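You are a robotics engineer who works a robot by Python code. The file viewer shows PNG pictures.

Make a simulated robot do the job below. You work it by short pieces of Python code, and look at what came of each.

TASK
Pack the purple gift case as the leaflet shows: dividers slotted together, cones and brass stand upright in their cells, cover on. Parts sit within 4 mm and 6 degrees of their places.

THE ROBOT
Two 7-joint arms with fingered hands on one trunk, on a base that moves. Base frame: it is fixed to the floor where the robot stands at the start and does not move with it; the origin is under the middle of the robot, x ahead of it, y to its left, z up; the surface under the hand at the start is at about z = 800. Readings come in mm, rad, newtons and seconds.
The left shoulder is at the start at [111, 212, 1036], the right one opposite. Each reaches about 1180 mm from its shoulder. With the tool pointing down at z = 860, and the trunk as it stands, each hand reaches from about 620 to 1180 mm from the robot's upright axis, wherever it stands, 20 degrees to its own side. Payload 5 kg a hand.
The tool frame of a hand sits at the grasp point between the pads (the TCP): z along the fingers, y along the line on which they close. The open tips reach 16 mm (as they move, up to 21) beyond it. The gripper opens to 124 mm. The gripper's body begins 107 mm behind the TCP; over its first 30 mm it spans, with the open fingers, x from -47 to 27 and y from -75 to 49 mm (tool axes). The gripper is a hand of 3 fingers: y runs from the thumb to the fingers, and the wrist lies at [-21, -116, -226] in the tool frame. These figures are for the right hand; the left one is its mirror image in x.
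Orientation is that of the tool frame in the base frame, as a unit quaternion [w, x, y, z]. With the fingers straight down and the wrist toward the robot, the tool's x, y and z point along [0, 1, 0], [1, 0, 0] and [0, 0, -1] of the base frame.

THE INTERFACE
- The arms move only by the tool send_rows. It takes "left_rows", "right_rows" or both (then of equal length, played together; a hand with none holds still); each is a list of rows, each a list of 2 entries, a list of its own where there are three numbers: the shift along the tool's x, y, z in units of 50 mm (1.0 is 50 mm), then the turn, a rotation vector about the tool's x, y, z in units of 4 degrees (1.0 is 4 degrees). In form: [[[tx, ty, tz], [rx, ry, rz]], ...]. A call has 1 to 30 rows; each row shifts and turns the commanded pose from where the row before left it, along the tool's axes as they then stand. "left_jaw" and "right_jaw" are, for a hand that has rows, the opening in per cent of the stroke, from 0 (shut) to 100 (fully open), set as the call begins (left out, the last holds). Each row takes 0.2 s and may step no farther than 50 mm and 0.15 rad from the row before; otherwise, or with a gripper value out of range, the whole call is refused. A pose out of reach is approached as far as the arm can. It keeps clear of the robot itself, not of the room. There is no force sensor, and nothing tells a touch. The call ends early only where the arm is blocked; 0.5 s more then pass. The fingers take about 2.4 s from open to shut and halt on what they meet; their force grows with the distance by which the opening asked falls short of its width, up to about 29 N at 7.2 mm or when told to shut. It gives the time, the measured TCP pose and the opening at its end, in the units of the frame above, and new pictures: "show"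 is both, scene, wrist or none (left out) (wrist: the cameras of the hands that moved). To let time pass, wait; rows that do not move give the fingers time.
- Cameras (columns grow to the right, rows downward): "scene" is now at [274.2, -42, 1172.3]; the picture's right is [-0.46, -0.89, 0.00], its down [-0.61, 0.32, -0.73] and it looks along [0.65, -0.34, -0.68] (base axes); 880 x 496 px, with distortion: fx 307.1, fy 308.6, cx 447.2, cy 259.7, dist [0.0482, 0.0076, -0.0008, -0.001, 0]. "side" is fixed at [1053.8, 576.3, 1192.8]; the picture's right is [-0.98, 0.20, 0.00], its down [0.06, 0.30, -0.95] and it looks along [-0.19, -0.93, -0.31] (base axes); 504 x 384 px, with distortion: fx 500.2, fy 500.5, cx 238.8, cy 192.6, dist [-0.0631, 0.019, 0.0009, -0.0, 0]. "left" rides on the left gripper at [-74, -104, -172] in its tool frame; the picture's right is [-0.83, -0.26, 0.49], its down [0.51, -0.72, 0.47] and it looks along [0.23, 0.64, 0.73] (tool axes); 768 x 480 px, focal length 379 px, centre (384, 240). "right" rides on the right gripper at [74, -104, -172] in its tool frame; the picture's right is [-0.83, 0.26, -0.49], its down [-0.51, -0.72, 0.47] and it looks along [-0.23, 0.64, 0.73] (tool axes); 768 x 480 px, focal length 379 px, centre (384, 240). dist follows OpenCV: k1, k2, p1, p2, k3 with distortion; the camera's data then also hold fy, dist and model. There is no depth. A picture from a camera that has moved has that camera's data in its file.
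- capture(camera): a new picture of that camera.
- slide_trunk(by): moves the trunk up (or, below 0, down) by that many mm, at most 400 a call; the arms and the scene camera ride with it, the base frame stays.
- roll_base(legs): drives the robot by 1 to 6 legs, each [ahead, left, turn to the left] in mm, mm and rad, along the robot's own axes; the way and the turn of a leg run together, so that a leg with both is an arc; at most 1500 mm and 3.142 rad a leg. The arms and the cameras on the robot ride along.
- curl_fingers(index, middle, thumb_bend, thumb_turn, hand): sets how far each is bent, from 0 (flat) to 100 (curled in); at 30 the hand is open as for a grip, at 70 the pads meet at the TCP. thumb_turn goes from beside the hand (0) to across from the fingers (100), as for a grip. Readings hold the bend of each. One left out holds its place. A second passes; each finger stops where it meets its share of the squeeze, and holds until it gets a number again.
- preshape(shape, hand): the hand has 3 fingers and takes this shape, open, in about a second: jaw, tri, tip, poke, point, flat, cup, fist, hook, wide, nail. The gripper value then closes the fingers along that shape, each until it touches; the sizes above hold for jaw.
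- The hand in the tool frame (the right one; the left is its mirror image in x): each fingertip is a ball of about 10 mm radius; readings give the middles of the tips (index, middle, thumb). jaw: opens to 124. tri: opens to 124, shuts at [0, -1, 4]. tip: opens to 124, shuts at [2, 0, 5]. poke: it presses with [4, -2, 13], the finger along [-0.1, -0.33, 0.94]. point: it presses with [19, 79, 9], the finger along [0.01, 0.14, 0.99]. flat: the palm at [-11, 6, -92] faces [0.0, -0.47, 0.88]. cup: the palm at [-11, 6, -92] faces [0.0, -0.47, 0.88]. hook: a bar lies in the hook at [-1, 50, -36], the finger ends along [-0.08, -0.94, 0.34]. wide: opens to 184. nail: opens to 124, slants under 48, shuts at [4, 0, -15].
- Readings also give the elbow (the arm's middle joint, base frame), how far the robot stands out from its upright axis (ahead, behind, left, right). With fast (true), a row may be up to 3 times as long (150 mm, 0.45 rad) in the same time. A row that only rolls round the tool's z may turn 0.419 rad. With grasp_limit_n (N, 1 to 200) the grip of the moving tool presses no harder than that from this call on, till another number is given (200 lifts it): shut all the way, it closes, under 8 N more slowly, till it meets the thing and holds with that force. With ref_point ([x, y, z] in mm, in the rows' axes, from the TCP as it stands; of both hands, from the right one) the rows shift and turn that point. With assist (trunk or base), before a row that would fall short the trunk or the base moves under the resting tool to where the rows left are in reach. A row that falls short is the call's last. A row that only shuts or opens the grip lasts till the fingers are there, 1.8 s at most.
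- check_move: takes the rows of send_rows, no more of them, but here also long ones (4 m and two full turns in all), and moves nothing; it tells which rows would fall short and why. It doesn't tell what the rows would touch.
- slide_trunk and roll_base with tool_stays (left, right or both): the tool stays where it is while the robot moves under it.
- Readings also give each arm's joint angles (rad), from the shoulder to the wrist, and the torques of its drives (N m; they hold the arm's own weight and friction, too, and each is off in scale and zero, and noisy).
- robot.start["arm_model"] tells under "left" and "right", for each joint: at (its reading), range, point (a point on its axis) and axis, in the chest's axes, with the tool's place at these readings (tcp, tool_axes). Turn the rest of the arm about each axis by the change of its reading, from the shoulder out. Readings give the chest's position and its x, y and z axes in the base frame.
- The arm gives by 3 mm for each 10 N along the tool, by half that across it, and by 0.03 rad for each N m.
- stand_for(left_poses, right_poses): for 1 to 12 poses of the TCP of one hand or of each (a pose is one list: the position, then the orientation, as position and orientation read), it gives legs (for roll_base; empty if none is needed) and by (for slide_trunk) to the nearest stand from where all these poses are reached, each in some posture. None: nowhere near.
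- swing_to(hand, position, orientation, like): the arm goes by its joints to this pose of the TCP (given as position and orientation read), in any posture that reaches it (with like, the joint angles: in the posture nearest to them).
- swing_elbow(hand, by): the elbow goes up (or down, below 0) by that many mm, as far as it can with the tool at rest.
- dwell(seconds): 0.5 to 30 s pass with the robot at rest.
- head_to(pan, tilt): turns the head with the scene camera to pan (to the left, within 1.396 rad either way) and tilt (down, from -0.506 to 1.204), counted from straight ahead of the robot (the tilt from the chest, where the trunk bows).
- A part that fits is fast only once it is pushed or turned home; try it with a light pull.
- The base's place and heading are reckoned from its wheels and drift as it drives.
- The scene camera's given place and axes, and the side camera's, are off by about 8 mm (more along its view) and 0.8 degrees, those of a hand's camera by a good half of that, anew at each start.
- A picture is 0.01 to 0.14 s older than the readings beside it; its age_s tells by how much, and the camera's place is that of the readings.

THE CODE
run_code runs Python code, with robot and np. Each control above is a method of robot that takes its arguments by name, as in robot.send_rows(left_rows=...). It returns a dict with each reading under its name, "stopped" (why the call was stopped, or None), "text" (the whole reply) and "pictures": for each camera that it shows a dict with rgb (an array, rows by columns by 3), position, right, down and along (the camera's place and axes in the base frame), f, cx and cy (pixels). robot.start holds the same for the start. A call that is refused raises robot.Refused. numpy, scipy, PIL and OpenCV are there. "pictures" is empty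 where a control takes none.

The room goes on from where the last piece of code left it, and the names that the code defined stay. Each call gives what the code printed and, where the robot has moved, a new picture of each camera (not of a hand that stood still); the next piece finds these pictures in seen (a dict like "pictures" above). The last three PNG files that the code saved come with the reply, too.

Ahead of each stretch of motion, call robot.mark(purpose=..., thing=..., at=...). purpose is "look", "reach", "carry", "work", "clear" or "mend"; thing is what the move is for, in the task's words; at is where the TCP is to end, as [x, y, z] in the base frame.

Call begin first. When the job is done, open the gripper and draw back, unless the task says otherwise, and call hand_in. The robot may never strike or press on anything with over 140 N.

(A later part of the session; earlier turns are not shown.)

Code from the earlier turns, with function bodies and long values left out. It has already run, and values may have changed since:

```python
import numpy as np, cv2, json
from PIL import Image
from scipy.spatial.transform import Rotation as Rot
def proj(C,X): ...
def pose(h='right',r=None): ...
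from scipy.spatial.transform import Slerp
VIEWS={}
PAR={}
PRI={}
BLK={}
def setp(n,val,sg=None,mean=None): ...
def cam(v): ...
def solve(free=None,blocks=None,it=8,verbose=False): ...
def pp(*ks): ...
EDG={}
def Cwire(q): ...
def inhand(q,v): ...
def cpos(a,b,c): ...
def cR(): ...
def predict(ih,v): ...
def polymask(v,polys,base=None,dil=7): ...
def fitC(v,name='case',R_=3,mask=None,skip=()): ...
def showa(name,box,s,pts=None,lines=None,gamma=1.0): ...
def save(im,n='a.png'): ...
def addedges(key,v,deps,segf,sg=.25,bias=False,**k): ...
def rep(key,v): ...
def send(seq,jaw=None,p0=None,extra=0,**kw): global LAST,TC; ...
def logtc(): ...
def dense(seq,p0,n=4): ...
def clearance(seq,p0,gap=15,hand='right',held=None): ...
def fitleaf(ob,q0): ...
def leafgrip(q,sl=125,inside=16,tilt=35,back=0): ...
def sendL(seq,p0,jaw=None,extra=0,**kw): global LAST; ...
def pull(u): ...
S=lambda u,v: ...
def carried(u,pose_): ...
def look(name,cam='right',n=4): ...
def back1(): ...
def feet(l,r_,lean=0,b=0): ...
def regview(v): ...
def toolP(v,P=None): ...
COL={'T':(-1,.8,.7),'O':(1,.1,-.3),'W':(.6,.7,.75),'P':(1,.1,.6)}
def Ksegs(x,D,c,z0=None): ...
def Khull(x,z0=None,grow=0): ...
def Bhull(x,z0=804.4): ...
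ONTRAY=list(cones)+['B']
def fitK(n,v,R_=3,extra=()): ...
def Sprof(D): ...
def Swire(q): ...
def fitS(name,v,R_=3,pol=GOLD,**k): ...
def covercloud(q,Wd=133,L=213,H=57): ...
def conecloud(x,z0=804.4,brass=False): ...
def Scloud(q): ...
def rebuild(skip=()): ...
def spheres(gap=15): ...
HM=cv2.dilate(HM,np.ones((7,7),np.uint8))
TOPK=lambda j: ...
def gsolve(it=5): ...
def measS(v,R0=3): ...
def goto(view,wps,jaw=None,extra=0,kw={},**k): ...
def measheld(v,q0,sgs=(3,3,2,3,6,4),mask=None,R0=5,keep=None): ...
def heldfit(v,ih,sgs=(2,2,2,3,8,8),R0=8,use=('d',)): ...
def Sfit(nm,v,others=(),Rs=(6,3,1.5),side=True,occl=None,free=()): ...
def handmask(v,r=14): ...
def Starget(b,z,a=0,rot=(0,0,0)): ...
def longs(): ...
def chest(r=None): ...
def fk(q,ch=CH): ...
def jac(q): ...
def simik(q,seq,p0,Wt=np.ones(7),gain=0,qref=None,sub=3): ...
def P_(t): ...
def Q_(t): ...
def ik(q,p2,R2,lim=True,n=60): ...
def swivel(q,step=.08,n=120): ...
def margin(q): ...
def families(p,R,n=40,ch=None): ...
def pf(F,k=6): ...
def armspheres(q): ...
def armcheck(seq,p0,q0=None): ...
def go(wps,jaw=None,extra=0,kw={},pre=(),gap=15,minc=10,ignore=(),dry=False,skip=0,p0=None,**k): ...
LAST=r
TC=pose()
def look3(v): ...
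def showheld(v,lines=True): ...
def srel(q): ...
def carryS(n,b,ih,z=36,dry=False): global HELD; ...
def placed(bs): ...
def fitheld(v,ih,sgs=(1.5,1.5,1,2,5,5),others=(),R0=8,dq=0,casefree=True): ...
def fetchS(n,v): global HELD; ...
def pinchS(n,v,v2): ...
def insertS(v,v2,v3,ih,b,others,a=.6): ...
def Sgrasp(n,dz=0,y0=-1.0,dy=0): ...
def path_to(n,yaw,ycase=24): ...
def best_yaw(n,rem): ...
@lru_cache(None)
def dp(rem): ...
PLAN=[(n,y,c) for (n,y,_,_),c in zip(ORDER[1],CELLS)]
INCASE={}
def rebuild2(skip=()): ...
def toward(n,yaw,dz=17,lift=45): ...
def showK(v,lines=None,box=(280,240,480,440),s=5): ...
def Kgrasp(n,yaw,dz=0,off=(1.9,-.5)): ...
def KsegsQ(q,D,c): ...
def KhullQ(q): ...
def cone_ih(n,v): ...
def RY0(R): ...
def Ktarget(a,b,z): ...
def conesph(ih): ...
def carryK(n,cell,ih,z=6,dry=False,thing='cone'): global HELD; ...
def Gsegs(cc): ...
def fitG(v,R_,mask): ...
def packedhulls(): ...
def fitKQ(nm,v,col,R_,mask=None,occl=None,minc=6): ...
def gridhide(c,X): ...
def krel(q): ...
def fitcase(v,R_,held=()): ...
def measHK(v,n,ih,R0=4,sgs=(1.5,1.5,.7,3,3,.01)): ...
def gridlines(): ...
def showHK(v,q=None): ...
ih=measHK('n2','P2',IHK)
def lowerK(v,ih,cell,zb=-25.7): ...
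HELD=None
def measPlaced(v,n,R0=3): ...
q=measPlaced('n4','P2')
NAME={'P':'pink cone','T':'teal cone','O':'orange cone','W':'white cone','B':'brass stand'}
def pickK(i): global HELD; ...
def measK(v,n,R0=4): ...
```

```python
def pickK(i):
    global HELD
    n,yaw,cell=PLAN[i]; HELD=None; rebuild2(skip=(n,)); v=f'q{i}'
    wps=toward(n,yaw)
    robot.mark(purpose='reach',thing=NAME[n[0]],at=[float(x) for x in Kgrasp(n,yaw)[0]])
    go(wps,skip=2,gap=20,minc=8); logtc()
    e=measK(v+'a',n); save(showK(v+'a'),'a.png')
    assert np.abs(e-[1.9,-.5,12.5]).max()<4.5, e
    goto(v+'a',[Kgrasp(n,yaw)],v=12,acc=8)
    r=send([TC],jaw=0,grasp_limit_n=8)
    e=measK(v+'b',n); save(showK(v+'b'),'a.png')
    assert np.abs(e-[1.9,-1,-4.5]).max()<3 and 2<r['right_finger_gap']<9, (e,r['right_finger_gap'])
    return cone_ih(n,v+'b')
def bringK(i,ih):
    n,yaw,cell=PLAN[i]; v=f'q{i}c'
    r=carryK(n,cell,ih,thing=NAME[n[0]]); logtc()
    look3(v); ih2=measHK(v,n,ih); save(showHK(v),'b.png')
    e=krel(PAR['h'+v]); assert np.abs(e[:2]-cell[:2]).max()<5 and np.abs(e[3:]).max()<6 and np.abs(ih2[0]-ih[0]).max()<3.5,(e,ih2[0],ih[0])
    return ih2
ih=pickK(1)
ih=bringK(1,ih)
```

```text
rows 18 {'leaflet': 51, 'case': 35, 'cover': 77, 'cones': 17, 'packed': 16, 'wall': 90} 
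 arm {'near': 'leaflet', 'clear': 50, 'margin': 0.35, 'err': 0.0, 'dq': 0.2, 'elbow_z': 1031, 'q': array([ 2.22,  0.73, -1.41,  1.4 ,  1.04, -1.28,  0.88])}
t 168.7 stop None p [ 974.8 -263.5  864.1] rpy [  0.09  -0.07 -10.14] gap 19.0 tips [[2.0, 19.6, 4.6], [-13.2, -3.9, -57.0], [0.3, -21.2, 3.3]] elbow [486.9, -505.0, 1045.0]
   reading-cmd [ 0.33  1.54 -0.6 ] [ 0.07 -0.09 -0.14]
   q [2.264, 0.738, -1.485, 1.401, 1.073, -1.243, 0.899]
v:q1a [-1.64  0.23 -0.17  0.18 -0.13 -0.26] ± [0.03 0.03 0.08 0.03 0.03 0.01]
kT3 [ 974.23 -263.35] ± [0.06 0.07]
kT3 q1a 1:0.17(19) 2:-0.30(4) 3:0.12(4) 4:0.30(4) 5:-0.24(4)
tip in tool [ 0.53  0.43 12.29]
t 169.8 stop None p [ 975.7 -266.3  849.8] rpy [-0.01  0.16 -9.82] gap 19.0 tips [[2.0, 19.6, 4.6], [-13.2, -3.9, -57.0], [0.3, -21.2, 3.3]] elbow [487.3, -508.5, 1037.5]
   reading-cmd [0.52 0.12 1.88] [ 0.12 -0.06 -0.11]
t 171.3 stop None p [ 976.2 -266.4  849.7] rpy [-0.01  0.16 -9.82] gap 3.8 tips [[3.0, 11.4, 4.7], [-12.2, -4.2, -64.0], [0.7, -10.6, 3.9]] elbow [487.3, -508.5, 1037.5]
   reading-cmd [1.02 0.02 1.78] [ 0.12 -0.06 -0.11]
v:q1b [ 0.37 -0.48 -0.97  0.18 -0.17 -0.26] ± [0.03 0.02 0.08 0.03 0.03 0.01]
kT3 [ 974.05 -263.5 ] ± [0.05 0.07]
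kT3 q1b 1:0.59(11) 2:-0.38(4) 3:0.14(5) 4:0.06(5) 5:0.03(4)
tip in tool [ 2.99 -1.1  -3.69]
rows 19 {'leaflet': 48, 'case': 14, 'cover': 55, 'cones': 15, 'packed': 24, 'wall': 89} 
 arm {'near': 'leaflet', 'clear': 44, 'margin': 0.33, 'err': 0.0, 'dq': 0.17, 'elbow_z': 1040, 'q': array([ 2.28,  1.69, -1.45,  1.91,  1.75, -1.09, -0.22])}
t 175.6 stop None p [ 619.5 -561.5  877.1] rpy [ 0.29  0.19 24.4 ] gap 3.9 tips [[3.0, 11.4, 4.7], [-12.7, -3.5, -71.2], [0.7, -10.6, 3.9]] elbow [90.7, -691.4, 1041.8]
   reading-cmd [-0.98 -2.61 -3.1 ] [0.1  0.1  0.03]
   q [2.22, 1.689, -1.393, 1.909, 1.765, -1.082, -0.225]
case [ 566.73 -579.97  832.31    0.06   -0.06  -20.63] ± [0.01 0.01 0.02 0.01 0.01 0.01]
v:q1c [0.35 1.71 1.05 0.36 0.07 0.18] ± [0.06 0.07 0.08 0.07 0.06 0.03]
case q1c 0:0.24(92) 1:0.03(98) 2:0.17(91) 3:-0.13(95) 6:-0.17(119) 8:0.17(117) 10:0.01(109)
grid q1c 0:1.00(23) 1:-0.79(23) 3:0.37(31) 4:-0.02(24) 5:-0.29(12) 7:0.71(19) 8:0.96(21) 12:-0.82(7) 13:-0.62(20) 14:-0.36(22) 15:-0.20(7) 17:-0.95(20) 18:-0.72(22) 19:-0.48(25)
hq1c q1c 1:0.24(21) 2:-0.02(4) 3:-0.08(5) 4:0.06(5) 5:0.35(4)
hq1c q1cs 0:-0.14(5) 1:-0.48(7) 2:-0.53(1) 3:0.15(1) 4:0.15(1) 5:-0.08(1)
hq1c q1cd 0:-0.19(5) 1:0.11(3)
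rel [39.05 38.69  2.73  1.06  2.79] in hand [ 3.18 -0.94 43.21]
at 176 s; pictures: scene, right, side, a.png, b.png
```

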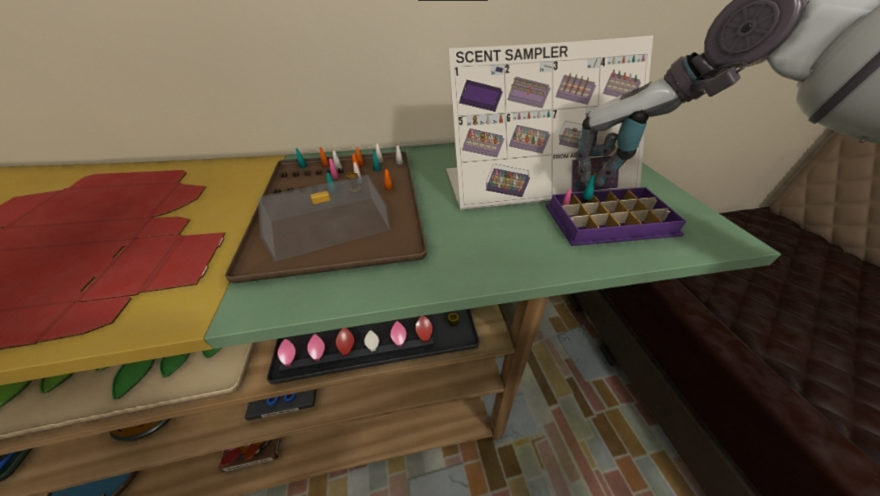

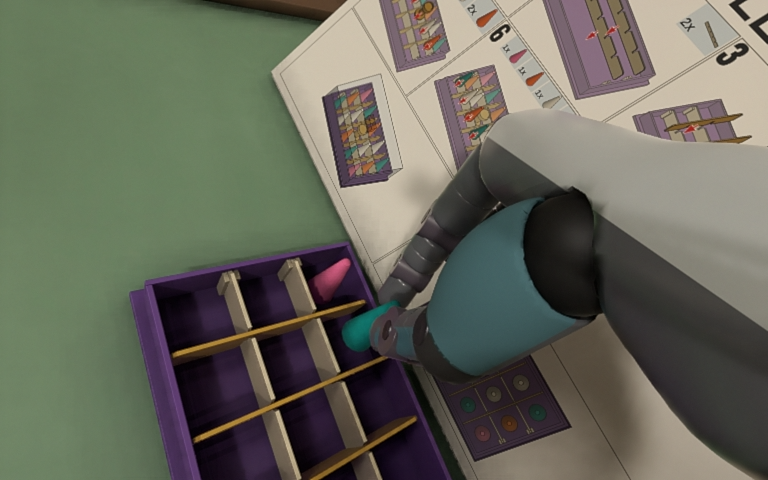

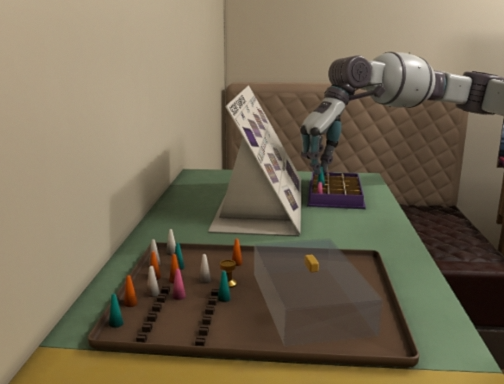

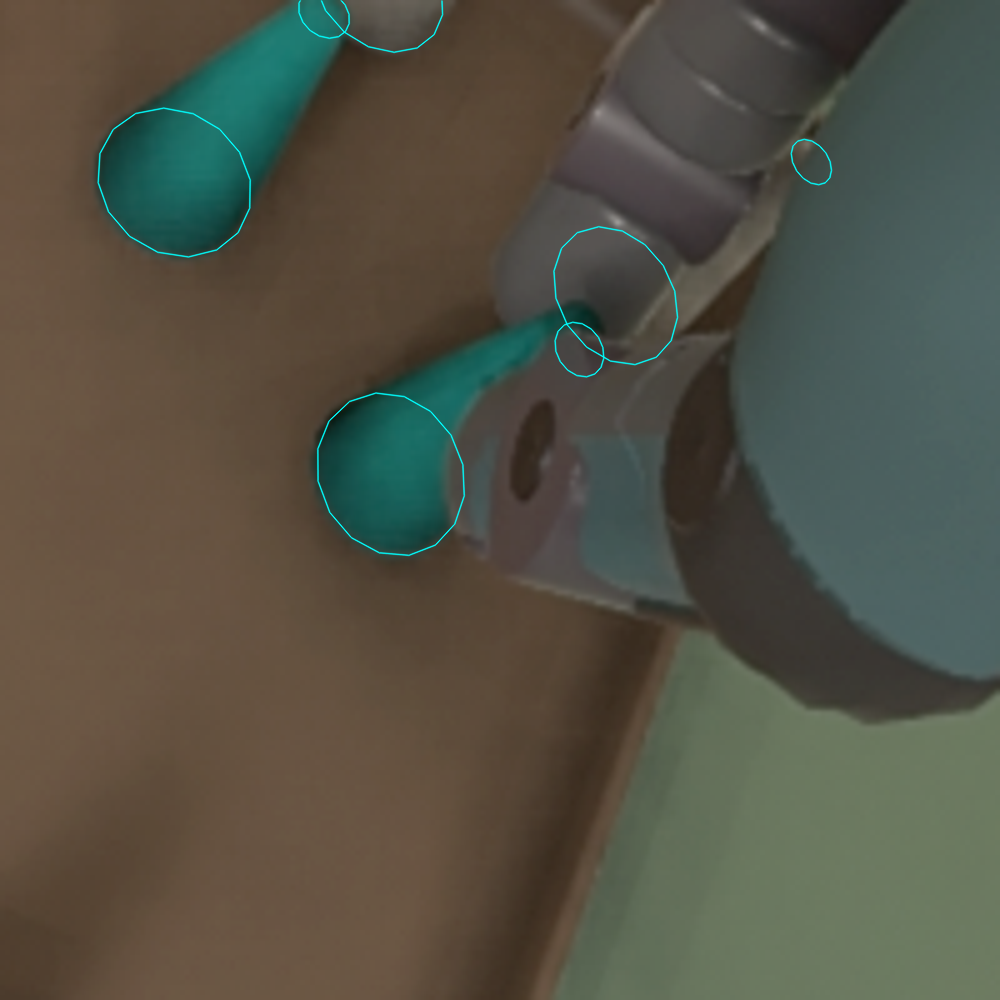

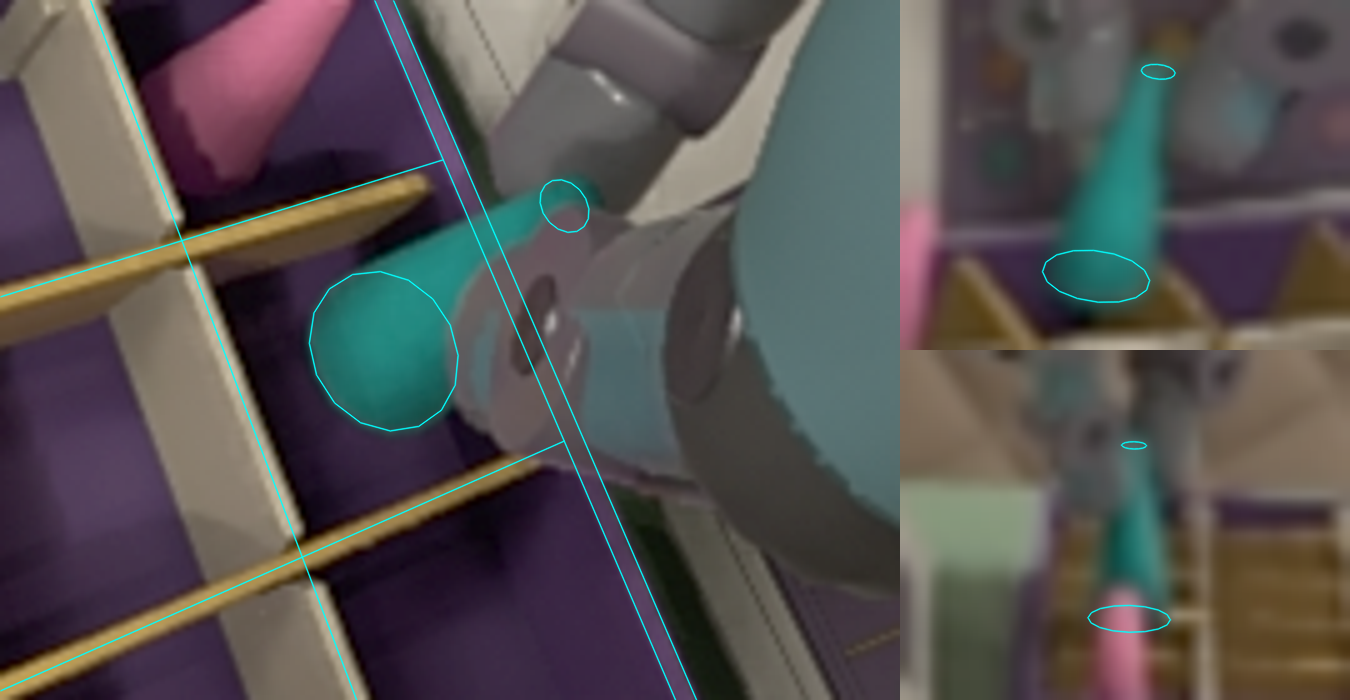

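```python
Z0=np.zeros_like(HM)
def fitKQ(nm,v,col,R_,mask=None,occl=None,minc=6,skip=()):
    C=cam(v); addedges(nm,v,[nm,'Kdim'],lambda P:KsegsQ(P[nm],P['Kdim'],C['c']),R_=R_,pol=[None if i in skip else col for i in range(7)],mask=mask,minc=minc,step=1.0,occl=occl,bias=True)
def measHK(v,n,ih,R0=4,sgs=(1.5,1.5,.7,3,3,.01),free=()):
    nm='h'+v; setp(nm,predict(ih,v),sgs); col=COL[n[0]]
    for R_ in (R0,3,1.5):
        fitcase(v,R_,[KhullQ(PAR[nm])])
        fitKQ(nm,v,col,R_,occl=gridhide,mask=Z0,skip=(0,))
        for u in (v+'s',v+'d'): fitKQ(nm,u,col,min(R_,2),mask=polymask(u,packedhulls(),base=handmask(u),dil=1),occl=gridhide,minc=8)
        solve(free=[nm,'case','v:'+v,'v:'+v+'s','v:'+v+'d',*free])
    pp('case','v:'+v); rep('case',v)
    for u in (v,v+'s',v+'d'): rep(nm,u)
    ih=inhand(PAR[nm],v); print('rel',krel(PAR[nm]),'in hand',ih[0]); return ih
ih0=cone_ih('T3','q1b'); print(ih0[0])
ih=measHK('q1c','T3',ih0); save(showHK('q1c'),'b.png')
```

```text
[ 2.86 -0.99 41.82]
case [ 566.73 -579.97  832.31    0.06   -0.06  -20.63] ± [0.01 0.01 0.02 0.01 0.01 0.01]
v:q1c [0.35 1.72 1.04 0.35 0.07 0.19] ± [0.06 0.07 0.08 0.07 0.06 0.03]
case q1c 0:0.24(92) 1:0.04(98) 2:0.17(91) 3:-0.13(95) 6:-0.17(119) 8:0.16(117) 10:0.01(109)
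hq1c q1c 1:0.23(40) 2:-0.05(6) 3:-0.13(7) 4:0.07(7) 5:0.22(6) 6:0.04(4)
hq1c q1cs 0:-0.24(9) 1:-0.44(10) 2:-0.34(1) 3:0.22(2) 4:0.19(2) 5:-0.06(1)
hq1c q1cd 0:-0.06(7) 1:0.22(4) 5:-0.35(1)
rel [38.77 38.62  2.91  3.28  2.89] in hand [ 3.34 -1.19 43.02]
at 176 s; pictures: b.png
```

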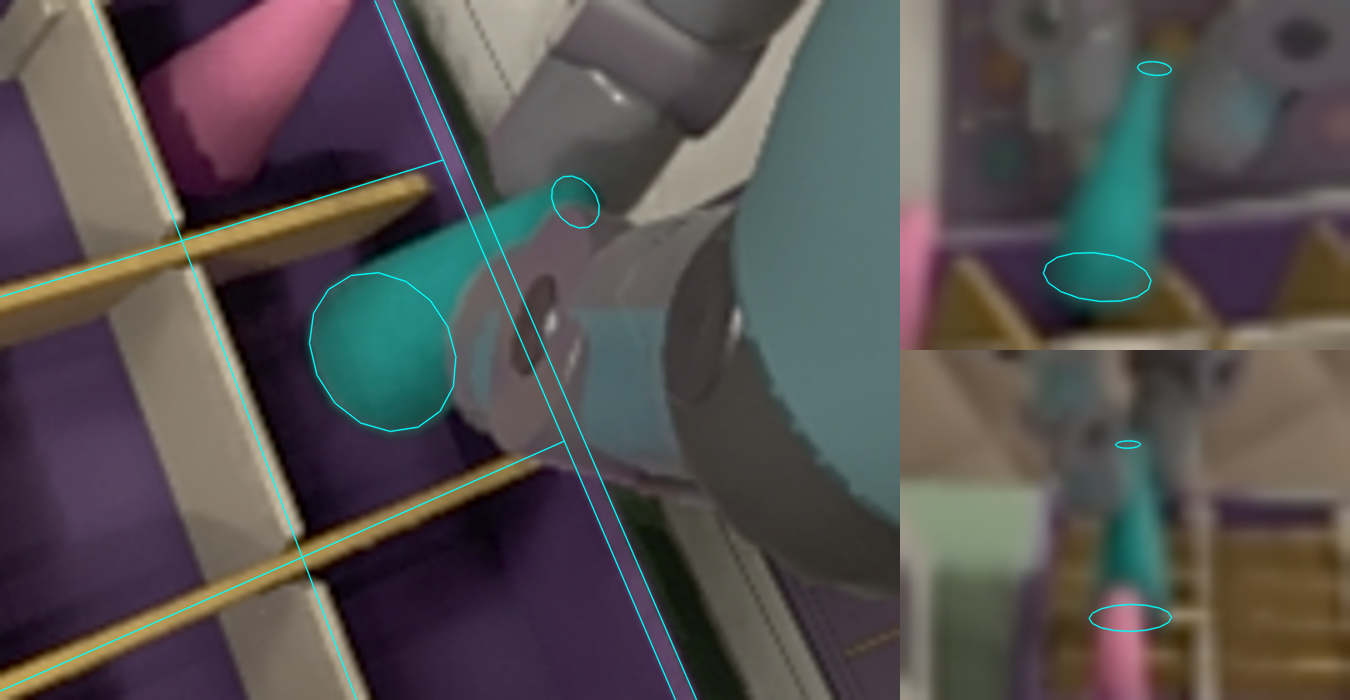

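```python
def lowerK(v,ih,cell,zb=-25.7):
    a,b=cell[:2]
    p,R=toolP(v); o=cpos(a,b,zb)
    u=(R@ih[1])[:,2]; w=np.cross(u,[0,0,1.]); R2=Rot.from_rotvec(w*.8).as_matrix()@R; p2=o-R2@ih[0]
    h=p[2]-p2[2]
    seq=[(p2+[0,0,h*f],R2) if i else (p2+[0,0,h*f]+(p-p2)*[.3,.3,0],Slerp([0,1],Rot.from_matrix([R,R2]))(.7).as_matrix()) for i,f in enumerate((.82,.5,.2,.05,0))]
    return send(seq,p0=(p,R))
def setK(i,ih):
    global HELD
    n,yaw,cell=PLAN[i]; v=f'q{i}'
    lowerK(v+'c',ih,cell)
    look3(v+'e')
    for R_ in (3,1.5):
        fitcase(v+'e',R_,[KhullQ(predict(ih,v+'e'))]); solve(free=['case','v:'+v+'e','v:'+v+'es','v:'+v+'ed'])
    e=krel(predict(ih,v+'e')); print('down at',e); save(showHK(v+'e',predict(ih,v+'e')),'c.png')
    assert np.hypot(*(e[:2]-cell[:2]))<2.2 and e[2]<-23.7, e
    robot.mark(purpose='clear',thing=NAME[n[0]],at=[float(x) for x in TC[0]+[0,0,45]])
    send([TC],jaw=16); INCASE[n]=cell[:2]; HELD=None
    q=measPlaced(v+'f',n); save(showHK(v+'f',q),'c.png')
    e=krel(q); assert np.hypot(*(e[:2]-cell[:2]))<3.2,e
setK(1,ih)
```

```text
t 176.9 stop None p [ 620.3 -558.3  850.4] rpy [ 0.24 -3.12 24.33] gap 2.7 tips [[4.1, 11.1, 4.7], [-12.7, -3.5, -71.2], [0.0, -12.2, 5.1]] elbow [72.3, -691.5, 1035.4]
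   reading-cmd [ 0.49  0.92 -0.95] [ 0.19  0.28 -0.06]
down at [ 41.86  42.8  -27.27   1.18  -0.03]
Traceback (most recent call last):
  File "code122", line 21, in <module>
    setK(1,ih)
    ~~~~^^^^^^
  File "code122", line 16, in setK
    assert np.hypot(*(e[:2]-cell[:2]))<2.2 and e[2]<-23.7, e
           ^^^^^^^^^^^^^^^^^^^^^^^^^^^^^^^^^^^^^^^^^^^^^^
AssertionError: [ 41.86  42.8  -27.27   1.18  -0.03]
at 177 s; pictures: scene, right, side, c.png
```

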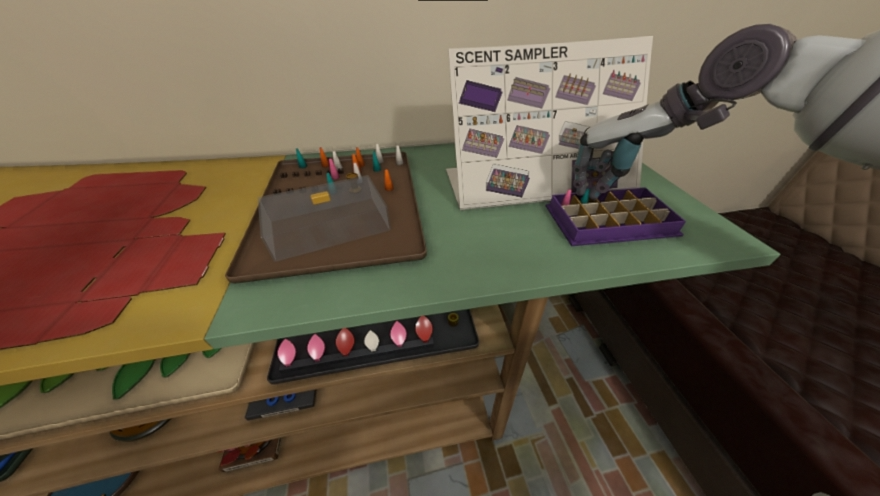

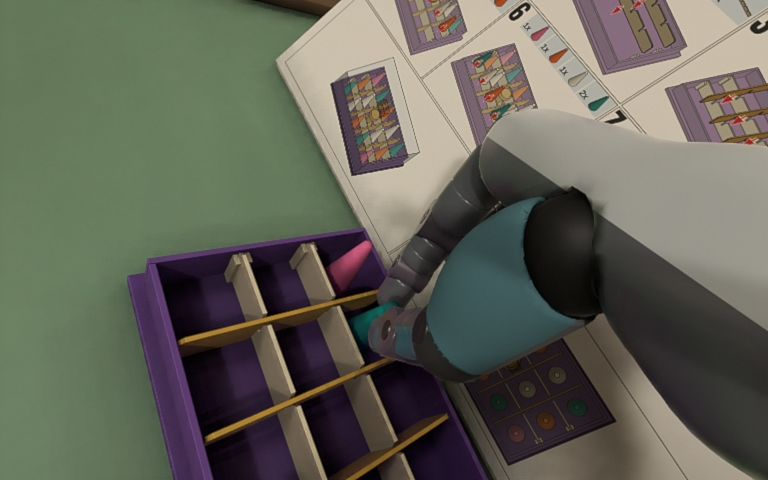

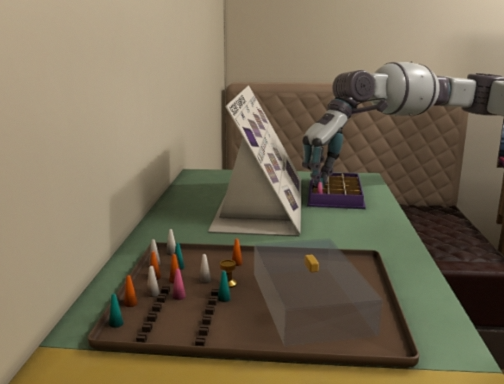

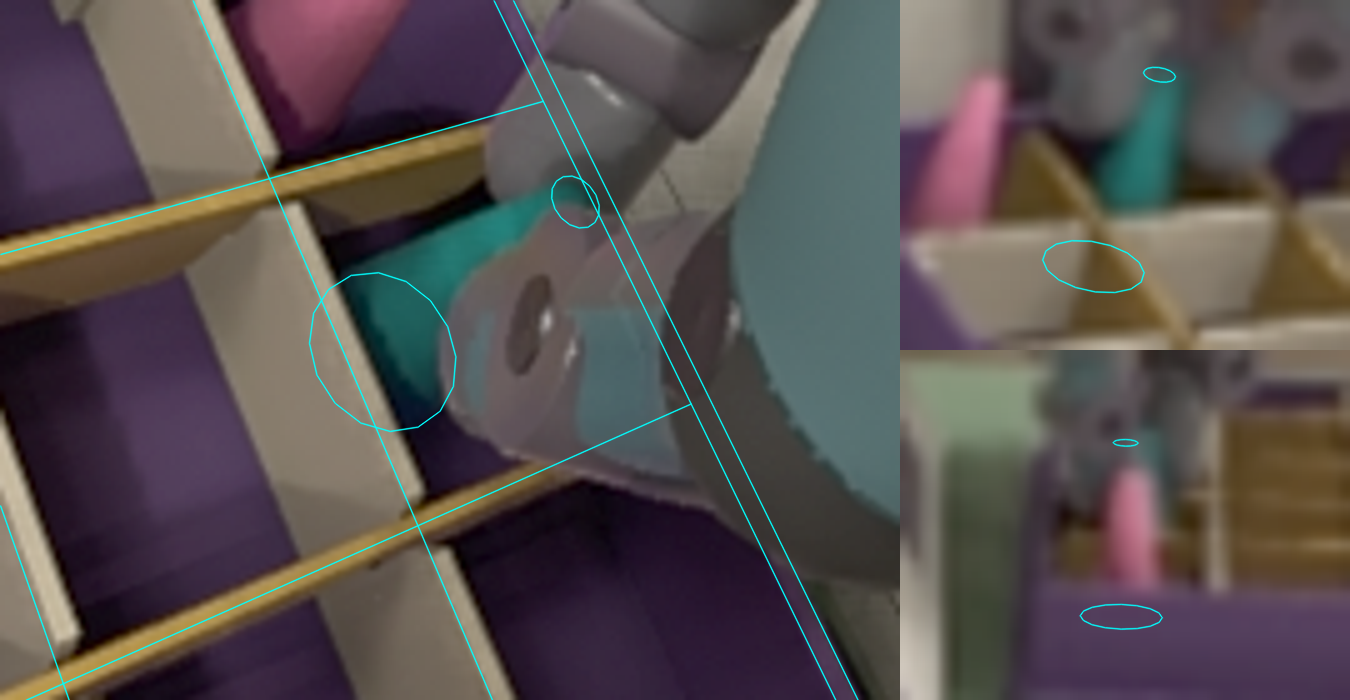

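```python
v='q1e'; pp('v:'+v,'v:'+v+'s','v:'+v+'d'); rep('case',v); rep('grid',v)
p,R=toolP(v); print(p,pose()[0],TC[0])
def ballrings(v,r=None):
    p,R=toolP(v); out=[]; tips=np.array((r or VIEWS[VIEWS[v].get('with',v)]['r'])['right_fingertips']); C=cam(v)
    for t,rr in ((tips[0],9.4),(tips[2],10.5)):
        X=p+R@t; d=X-C['c']; d/=np.linalg.norm(d); e1=np.cross(d,[0,0,1.]); e1/=np.linalg.norm(e1); e2=np.cross(d,e1); f=np.linspace(0,2*np.pi,25)
        out.append(X+rr*(np.outer(np.cos(f),e1)+np.outer(np.sin(f),e2)))
    return out
print(LAST['right_fingertips'])
q=predict(ih,v); c=proj(cam(v+'d'),q[:3]+[0,0,35]); bx=(int(c[0]-20),int(c[1]-18),int(c[0]+20),int(c[1]+18))
a=np.hstack([showa(v+'d',bx,15,gamma=.7),showa(v+'d',bx,15,lines=KhullQ(q)+KhullQ(PAR['cP2'])+ballrings(v+'d')+Cwire(PAR['case'])[:1]+gridlines()[4:],gamma=.7)])
c=proj(cam(v+'s'),q[:3]+[0,0,35]); bx=(int(c[0]-24),int(c[1]-18),int(c[0]+16),int(c[1]+18))
b=np.hstack([showa(v+'s',bx,15,gamma=.7),showa(v+'s',bx,15,lines=KhullQ(q)+KhullQ(PAR['cP2'])+ballrings(v+'s')+gridlines(),gamma=.7)])
save(np.vstack([a,b]),'a.png')
save(showa(v,(110,210,500,480),3,lines=KhullQ(q)+KhullQ(PAR['cP2'])+gridlines()+Cwire(PAR['case'])+ballrings(v),gamma=.6),'b.png')
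```

```text
v:q1e [ 1.31  1.7  -2.4   0.97  0.3   0.41] ± [0.04 0.05 0.08 0.06 0.08 0.04]
v:q1es [ 0.51 -0.21 -0.14 -0.03  0.16  0.07] ± [0.85 0.66 0.89 0.06 0.09 0.08]
v:q1ed [ 0.32  0.31 -0.66  0.   -0.    0.  ] ± [0.38 0.88 0.33 0.   0.   0.  ]
case q1e 0:0.23(68) 1:-0.29(106) 2:0.11(63) 3:0.11(103) 6:-0.42(41) 8:-0.33(142)
grid q1e 0:1.00(22) 1:-0.92(25) 3:0.72(36) 4:0.34(27) 8:-0.68(6) 12:1.10(9) 13:1.11(3) 14:1.19(25) 15:1.24(4) 19:-0.26(15)
[ 621.61 -559.01  848.08] [ 620.3 -558.3  850.4] [ 619.81 -559.22  851.35]
[[4.1, 11.1, 4.7], [-12.7, -3.5, -71.2], [0.0, -12.2, 5.1]]
at 177 s; pictures: a.png, b.png
```

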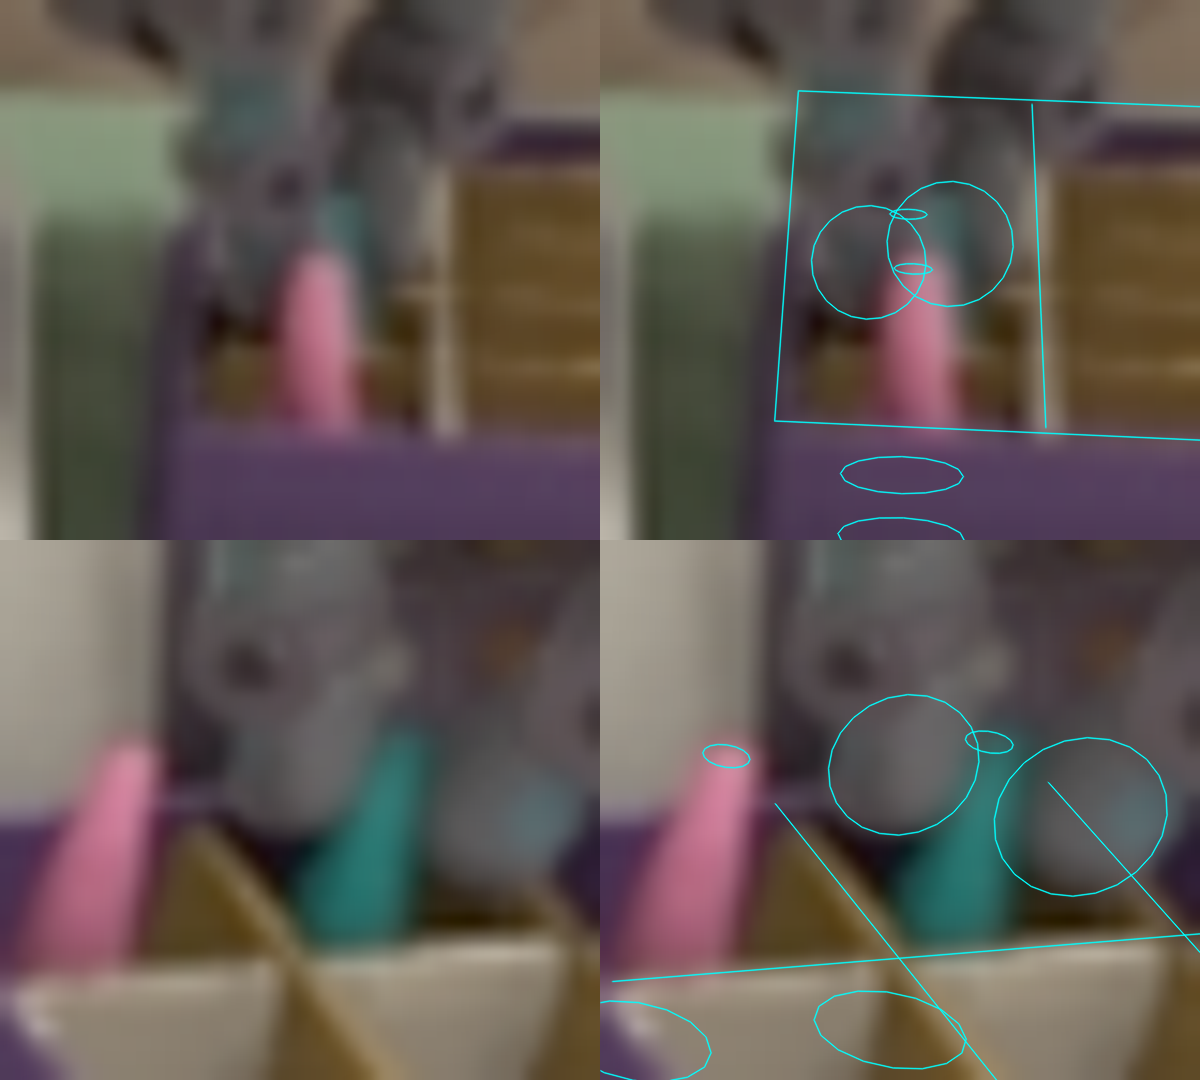

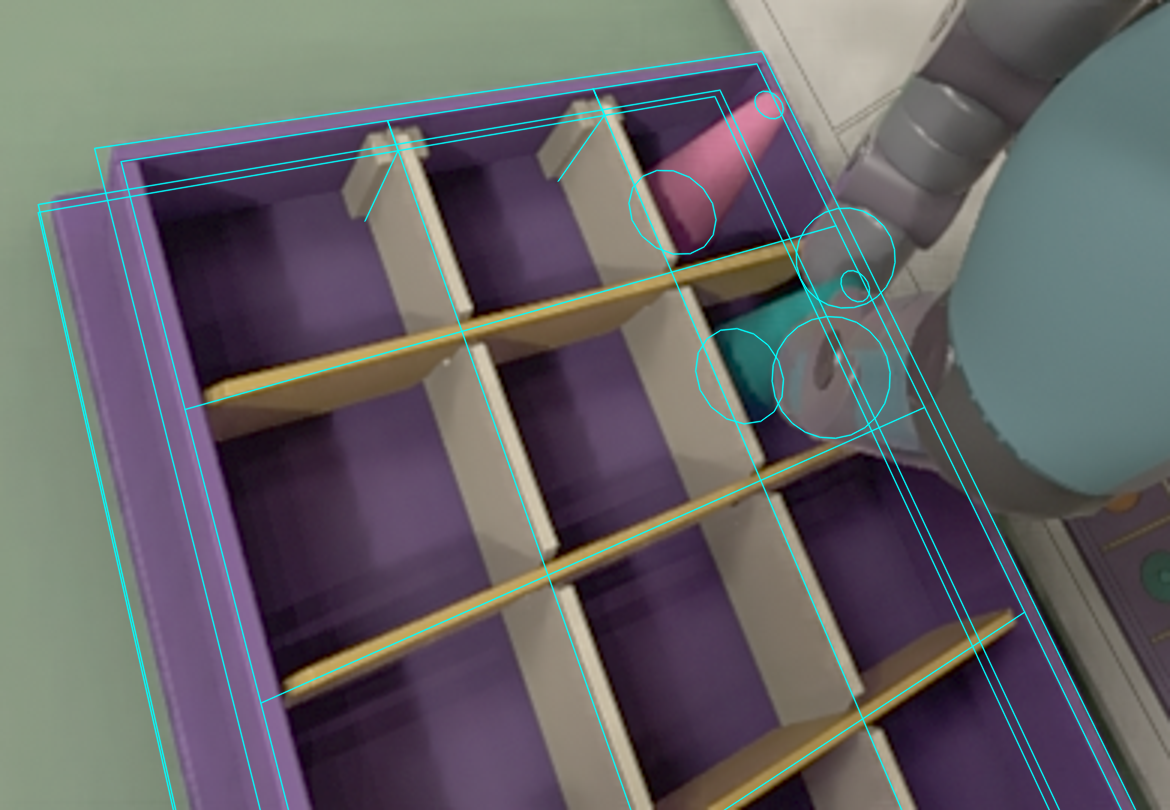

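```python
def fitview(v,held=()):
    """robust pose of the hand camera over the case: grid first, then all edges"""
    ws=list(held)+packedhulls(); PAR['v:'+v]=PRI['v:'+v][0].copy(); BLK.pop(('case',v),None)
    for R_ in (6,3):
        m=polymask(v,ws,dil=5); fitG(v,R_,m); fitC(v,R_=R_,mask=m,skip=(1,2,3,4,5,6,7,8,9,11))
        solve(free=['v:'+v],blocks=lambda k:k[1]==v and k[0] in('grid','case'))
    for R_ in (2,1.5):
        fitcase(v,R_,held); solve(free=['case','v:'+v,'v:'+v+'s','v:'+v+'d'])
    r=np.abs(BLK[('grid',v)][1](PAR)); I,U,wt,_=EDG[('grid',v)]; r=r/wt
    print('view',PAR['v:'+v],'case',PAR['case'][[0,1,5]],'grid n',len(r),'med',np.median(r).round(2)); rep('case',v)
    return np.median(r),len(r)
for v in ('n2','n3','n4','q1c','q1e'):
    fitview(v,[KhullQ(predict(ih,v))])
print(krel(predict(ih,'q1e')))
v='q1e'; q=predict(ih,v)
save(showa(v,(110,210,500,480),3,lines=KhullQ(q)+KhullQ(PAR['cP2'])+gridlines()+Cwire(PAR['case'])+ballrings(v),gamma=.6),'b.png')
```

```text
view [-1.32  1.01  0.44  0.08 -0.01  0.25] case [ 566.73 -579.97  -20.63] grid n 179 med 0.23
case n2 0:0.21(62) 2:0.29(61) 3:0.07(98) 6:0.02(75) 8:-0.02(73) 10:0.01(69)
view [-0.87  1.66  0.16  0.09 -0.06  0.09] case [ 566.73 -579.97  -20.63] grid n 190 med 0.22
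case n3 0:0.24(48) 1:-0.18(104) 2:0.29(49) 3:0.02(99) 6:-0.06(98) 8:-0.07(94) 10:0.02(85)
view [ 0.59  1.06  0.52  0.2  -0.01  0.09] case [ 566.73 -579.97  -20.63] grid n 170 med 0.76
case n4 0:0.35(43) 1:0.01(104) 2:0.11(44) 3:-0.13(100) 6:-0.22(96) 8:0.14(93) 10:0.19(85)
view [0.34 1.73 1.05 0.34 0.06 0.18] case [ 566.73 -579.97  -20.63] grid n 276 med 0.62
case q1c 0:0.24(92) 1:0.03(98) 2:0.17(91) 3:-0.13(95) 6:-0.17(119) 8:0.17(117) 10:0.01(109)
view [-1.14  2.24 -0.22  0.28 -0.1   0.27] case [ 566.73 -579.97  -20.63] grid n 264 med 0.66
case q1e 0:0.30(68) 1:0.04(104) 2:0.12(61) 3:-0.27(101) 6:-0.20(144) 8:0.12(140) 10:-0.16(128)
[ 39.83  42.08 -25.1    0.56   0.48]
at 177 s; pictures: b.png
```

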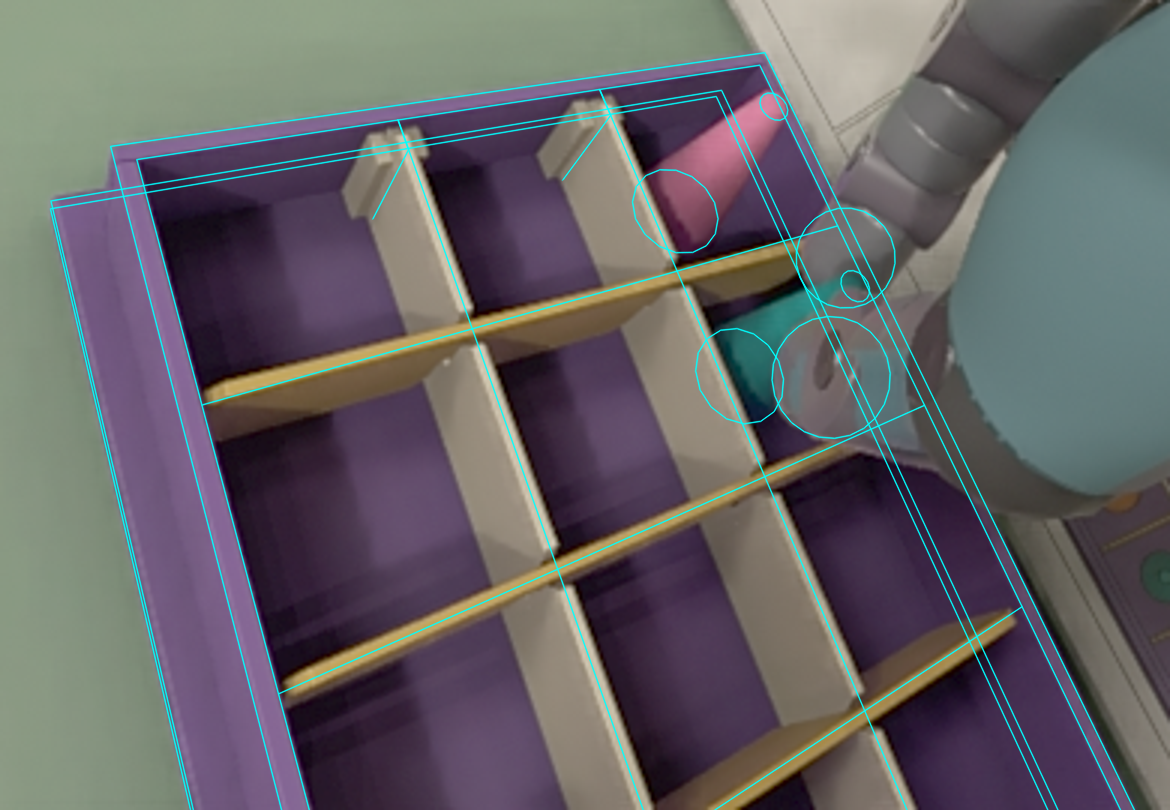

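```python
def casefrom(u):
    nm='tmp'; setp(nm,PAR['case'],(3,3,.02,.02,.02,2)); PAR['v:'+u]=PRI['v:'+u][0].copy()
    for R_ in (2,1.5):
        fitC(u,nm,R_=R_,skip=(2,3,8,9,1,6),mask=polymask(u,packedhulls(),base=handmask(u),dil=3)); solve(free=[nm],blocks=lambda k:k==(nm,u))
    BLK.pop((nm,u)); return PAR[nm][[0,1,5]].copy()
for v in ('m4','n2','n3','n4','q1c','q1e'): print(v,casefrom(v+'s'),casefrom(v+'d'),VIEWS[v+'s']['p']['position'])
a=VIEWS['n3']['p']['rgb'].astype(int); b=VIEWS['n4']['p']['rgb'].astype(int)
d=np.clip(128+2*(b-a),0,255).astype(np.uint8)[230:480,120:500]
save(np.array(Image.fromarray(d).resize((380*3,250*3),Image.BICUBIC)),'a.png')
```

```text
m4 [ 567.3  -581.57  -20.79] [ 565.1  -582.19  -20.9 ] [ 274.3  -42.  1172. ]
n2 [ 567.19 -581.61  -20.62] [ 565.38 -581.89  -20.33] [ 275.   -42.  1169.1]
n3 [ 567.17 -581.35  -20.35] [ 565.51 -582.06  -19.81] [ 275.   -42.  1169.1]
n4 [ 567.14 -581.25  -20.49] [ 565.75 -582.24  -20.15] [ 274.9  -41.7 1169.1]
q1c [ 567.08 -581.25  -20.81] [ 565.17 -581.9   -20.64] [ 274.9  -42.1 1169.8]
q1e [ 566.92 -580.83  -20.79] [ 565.61 -582.28  -20.66] [ 274.8  -41.9 1170.5]
at 177 s; pictures: a.png
```

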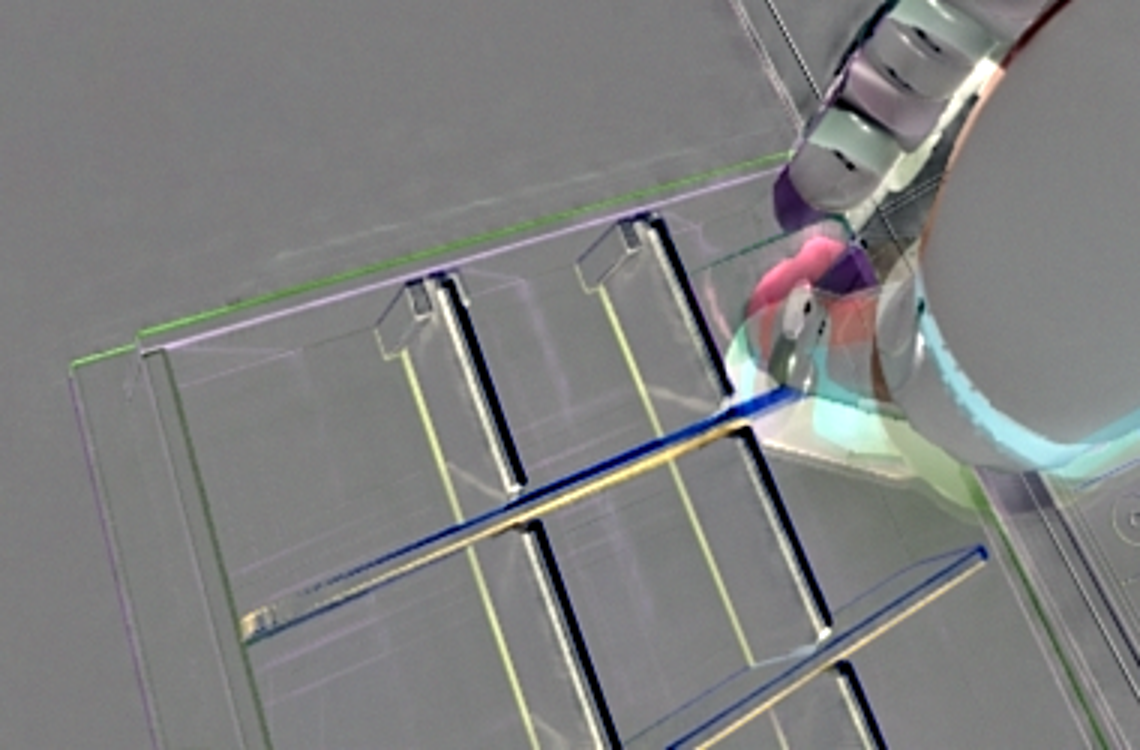

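```python
def measHK(v,n,ih,R0=4,sgs=(1.5,1.5,.7,3,3,.01),free=()):
    nm='h'+v; col=COL[n[0]]
    fitview(v,[KhullQ(predict(ih,v))]); setp(nm,predict(ih,v),sgs)
    for R_ in (R0,3,1.5):
        fitKQ(nm,v,col,R_,occl=gridhide,mask=Z0,skip=(0,))
        for u in (v+'s',v+'d'): fitKQ(nm,u,col,min(R_,2),mask=polymask(u,packedhulls(),base=handmask(u),dil=1),occl=gridhide,minc=8)
        solve(free=[nm,'v:'+v,'v:'+v+'s','v:'+v+'d',*free])
    rep(nm,v)
    ih=inhand(PAR[nm],v); print('rel',krel(PAR[nm]),'in hand',ih[0]); return ih
def measPlaced(v,n,R0=3):
    look3(v); fitview(v); a,b=INCASE[n]; nm='c'+n; setp(nm,np.r_[cpos(a,b,-26),0,0,0],(3,3,.3,.2,.2,.01)); col=COL[n[0]]
    oth=[(Bhull if k=='B' else Khull)(cpos(*ab,0),z0=PAR['case'][2]-26) for k,ab in INCASE.items() if k!=n]
    for R_ in (R0+2,2.5,1.5):
        fitKQ(nm,v,col,R_,occl=gridhide,mask=Z0,skip=(0,))
        for u in (v+'s',v+'d'): fitKQ(nm,u,col,min(R_,2),mask=polymask(u,oth,dil=1),occl=gridhide,minc=8)
        solve(free=[nm])
    for u in (v,v+'s',v+'d'): rep(nm,u)
    print('placed',n,krel(PAR[nm])); return PAR[nm]
def dropK(i):
    global HELD
    n,yaw,cell=PLAN[i]; v=f'q{i}'
    robot.mark(purpose='clear',thing=NAME[n[0]],at=[float(x) for x in TC[0]+[0,0,45]])
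    send([TC],jaw=11.5); INCASE[n]=cell[:2]; HELD=None
    q=measPlaced(v+'f',n); save(showHK(v+'f',q),'c.png')
    e=krel(q); assert np.hypot(*(e[:2]-cell[:2]))<3.0,e
def nudgeK(v,ih,cell,zb=-25.7):
    e=krel(predict(ih,v)); p,R=toolP(v); d=cR()@(np.r_[cell[:2],zb]-e[:3])
    return send([(p+d,R)],p0=(p,R))
nudgeK('q1e',ih,(40.3,40.2))
dropK(1)
```

```text
t 177.3 stop None p [ 619.2 -561.1  851.1] rpy [ 0.21 -3.28 24.33] gap 2.7 tips [[4.1, 11.1, 4.7], [-12.7, -3.5, -71.2], [0.0, -12.2, 5.1]] elbow [72.6, -687.3, 1034.0]
   reading-cmd [-0.38  0.05  0.33] [ 0.23  0.13 -0.06]
t 178.8 stop None p [ 619.4 -561.   851.1] rpy [ 0.21 -3.28 24.33] gap 11.8 tips [[1.8, 17.4, 6.1], [-11.7, -3.1, -62.2], [0.4, -17.9, 4.1]] elbow [72.6, -687.3, 1034.0]
   reading-cmd [-0.18  0.15  0.33] [ 0.23  0.13 -0.06]
view [-0.27  0.52 -0.51  0.14 -0.12  0.14] case [ 566.68 -580.01  -20.65] grid n 270 med 0.65
case q1f 0:0.24(69) 1:0.04(104) 2:0.08(62) 3:-0.28(100) 6:-0.19(145) 8:0.15(142) 10:-0.14(129)
cT3 q1f 1:0.01(39) 6:0.21(4)
cT3 q1fs 0:-0.29(11) 1:-0.70(12) 6:-0.30(1)
cT3 q1fd 0:0.24(3) 1:-1.66(2) 6:-0.10(1)
placed T3 [ 39.63  40.49 -25.69   0.14  -0.01]
at 179 s; pictures: scene, right, side, c.png
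```

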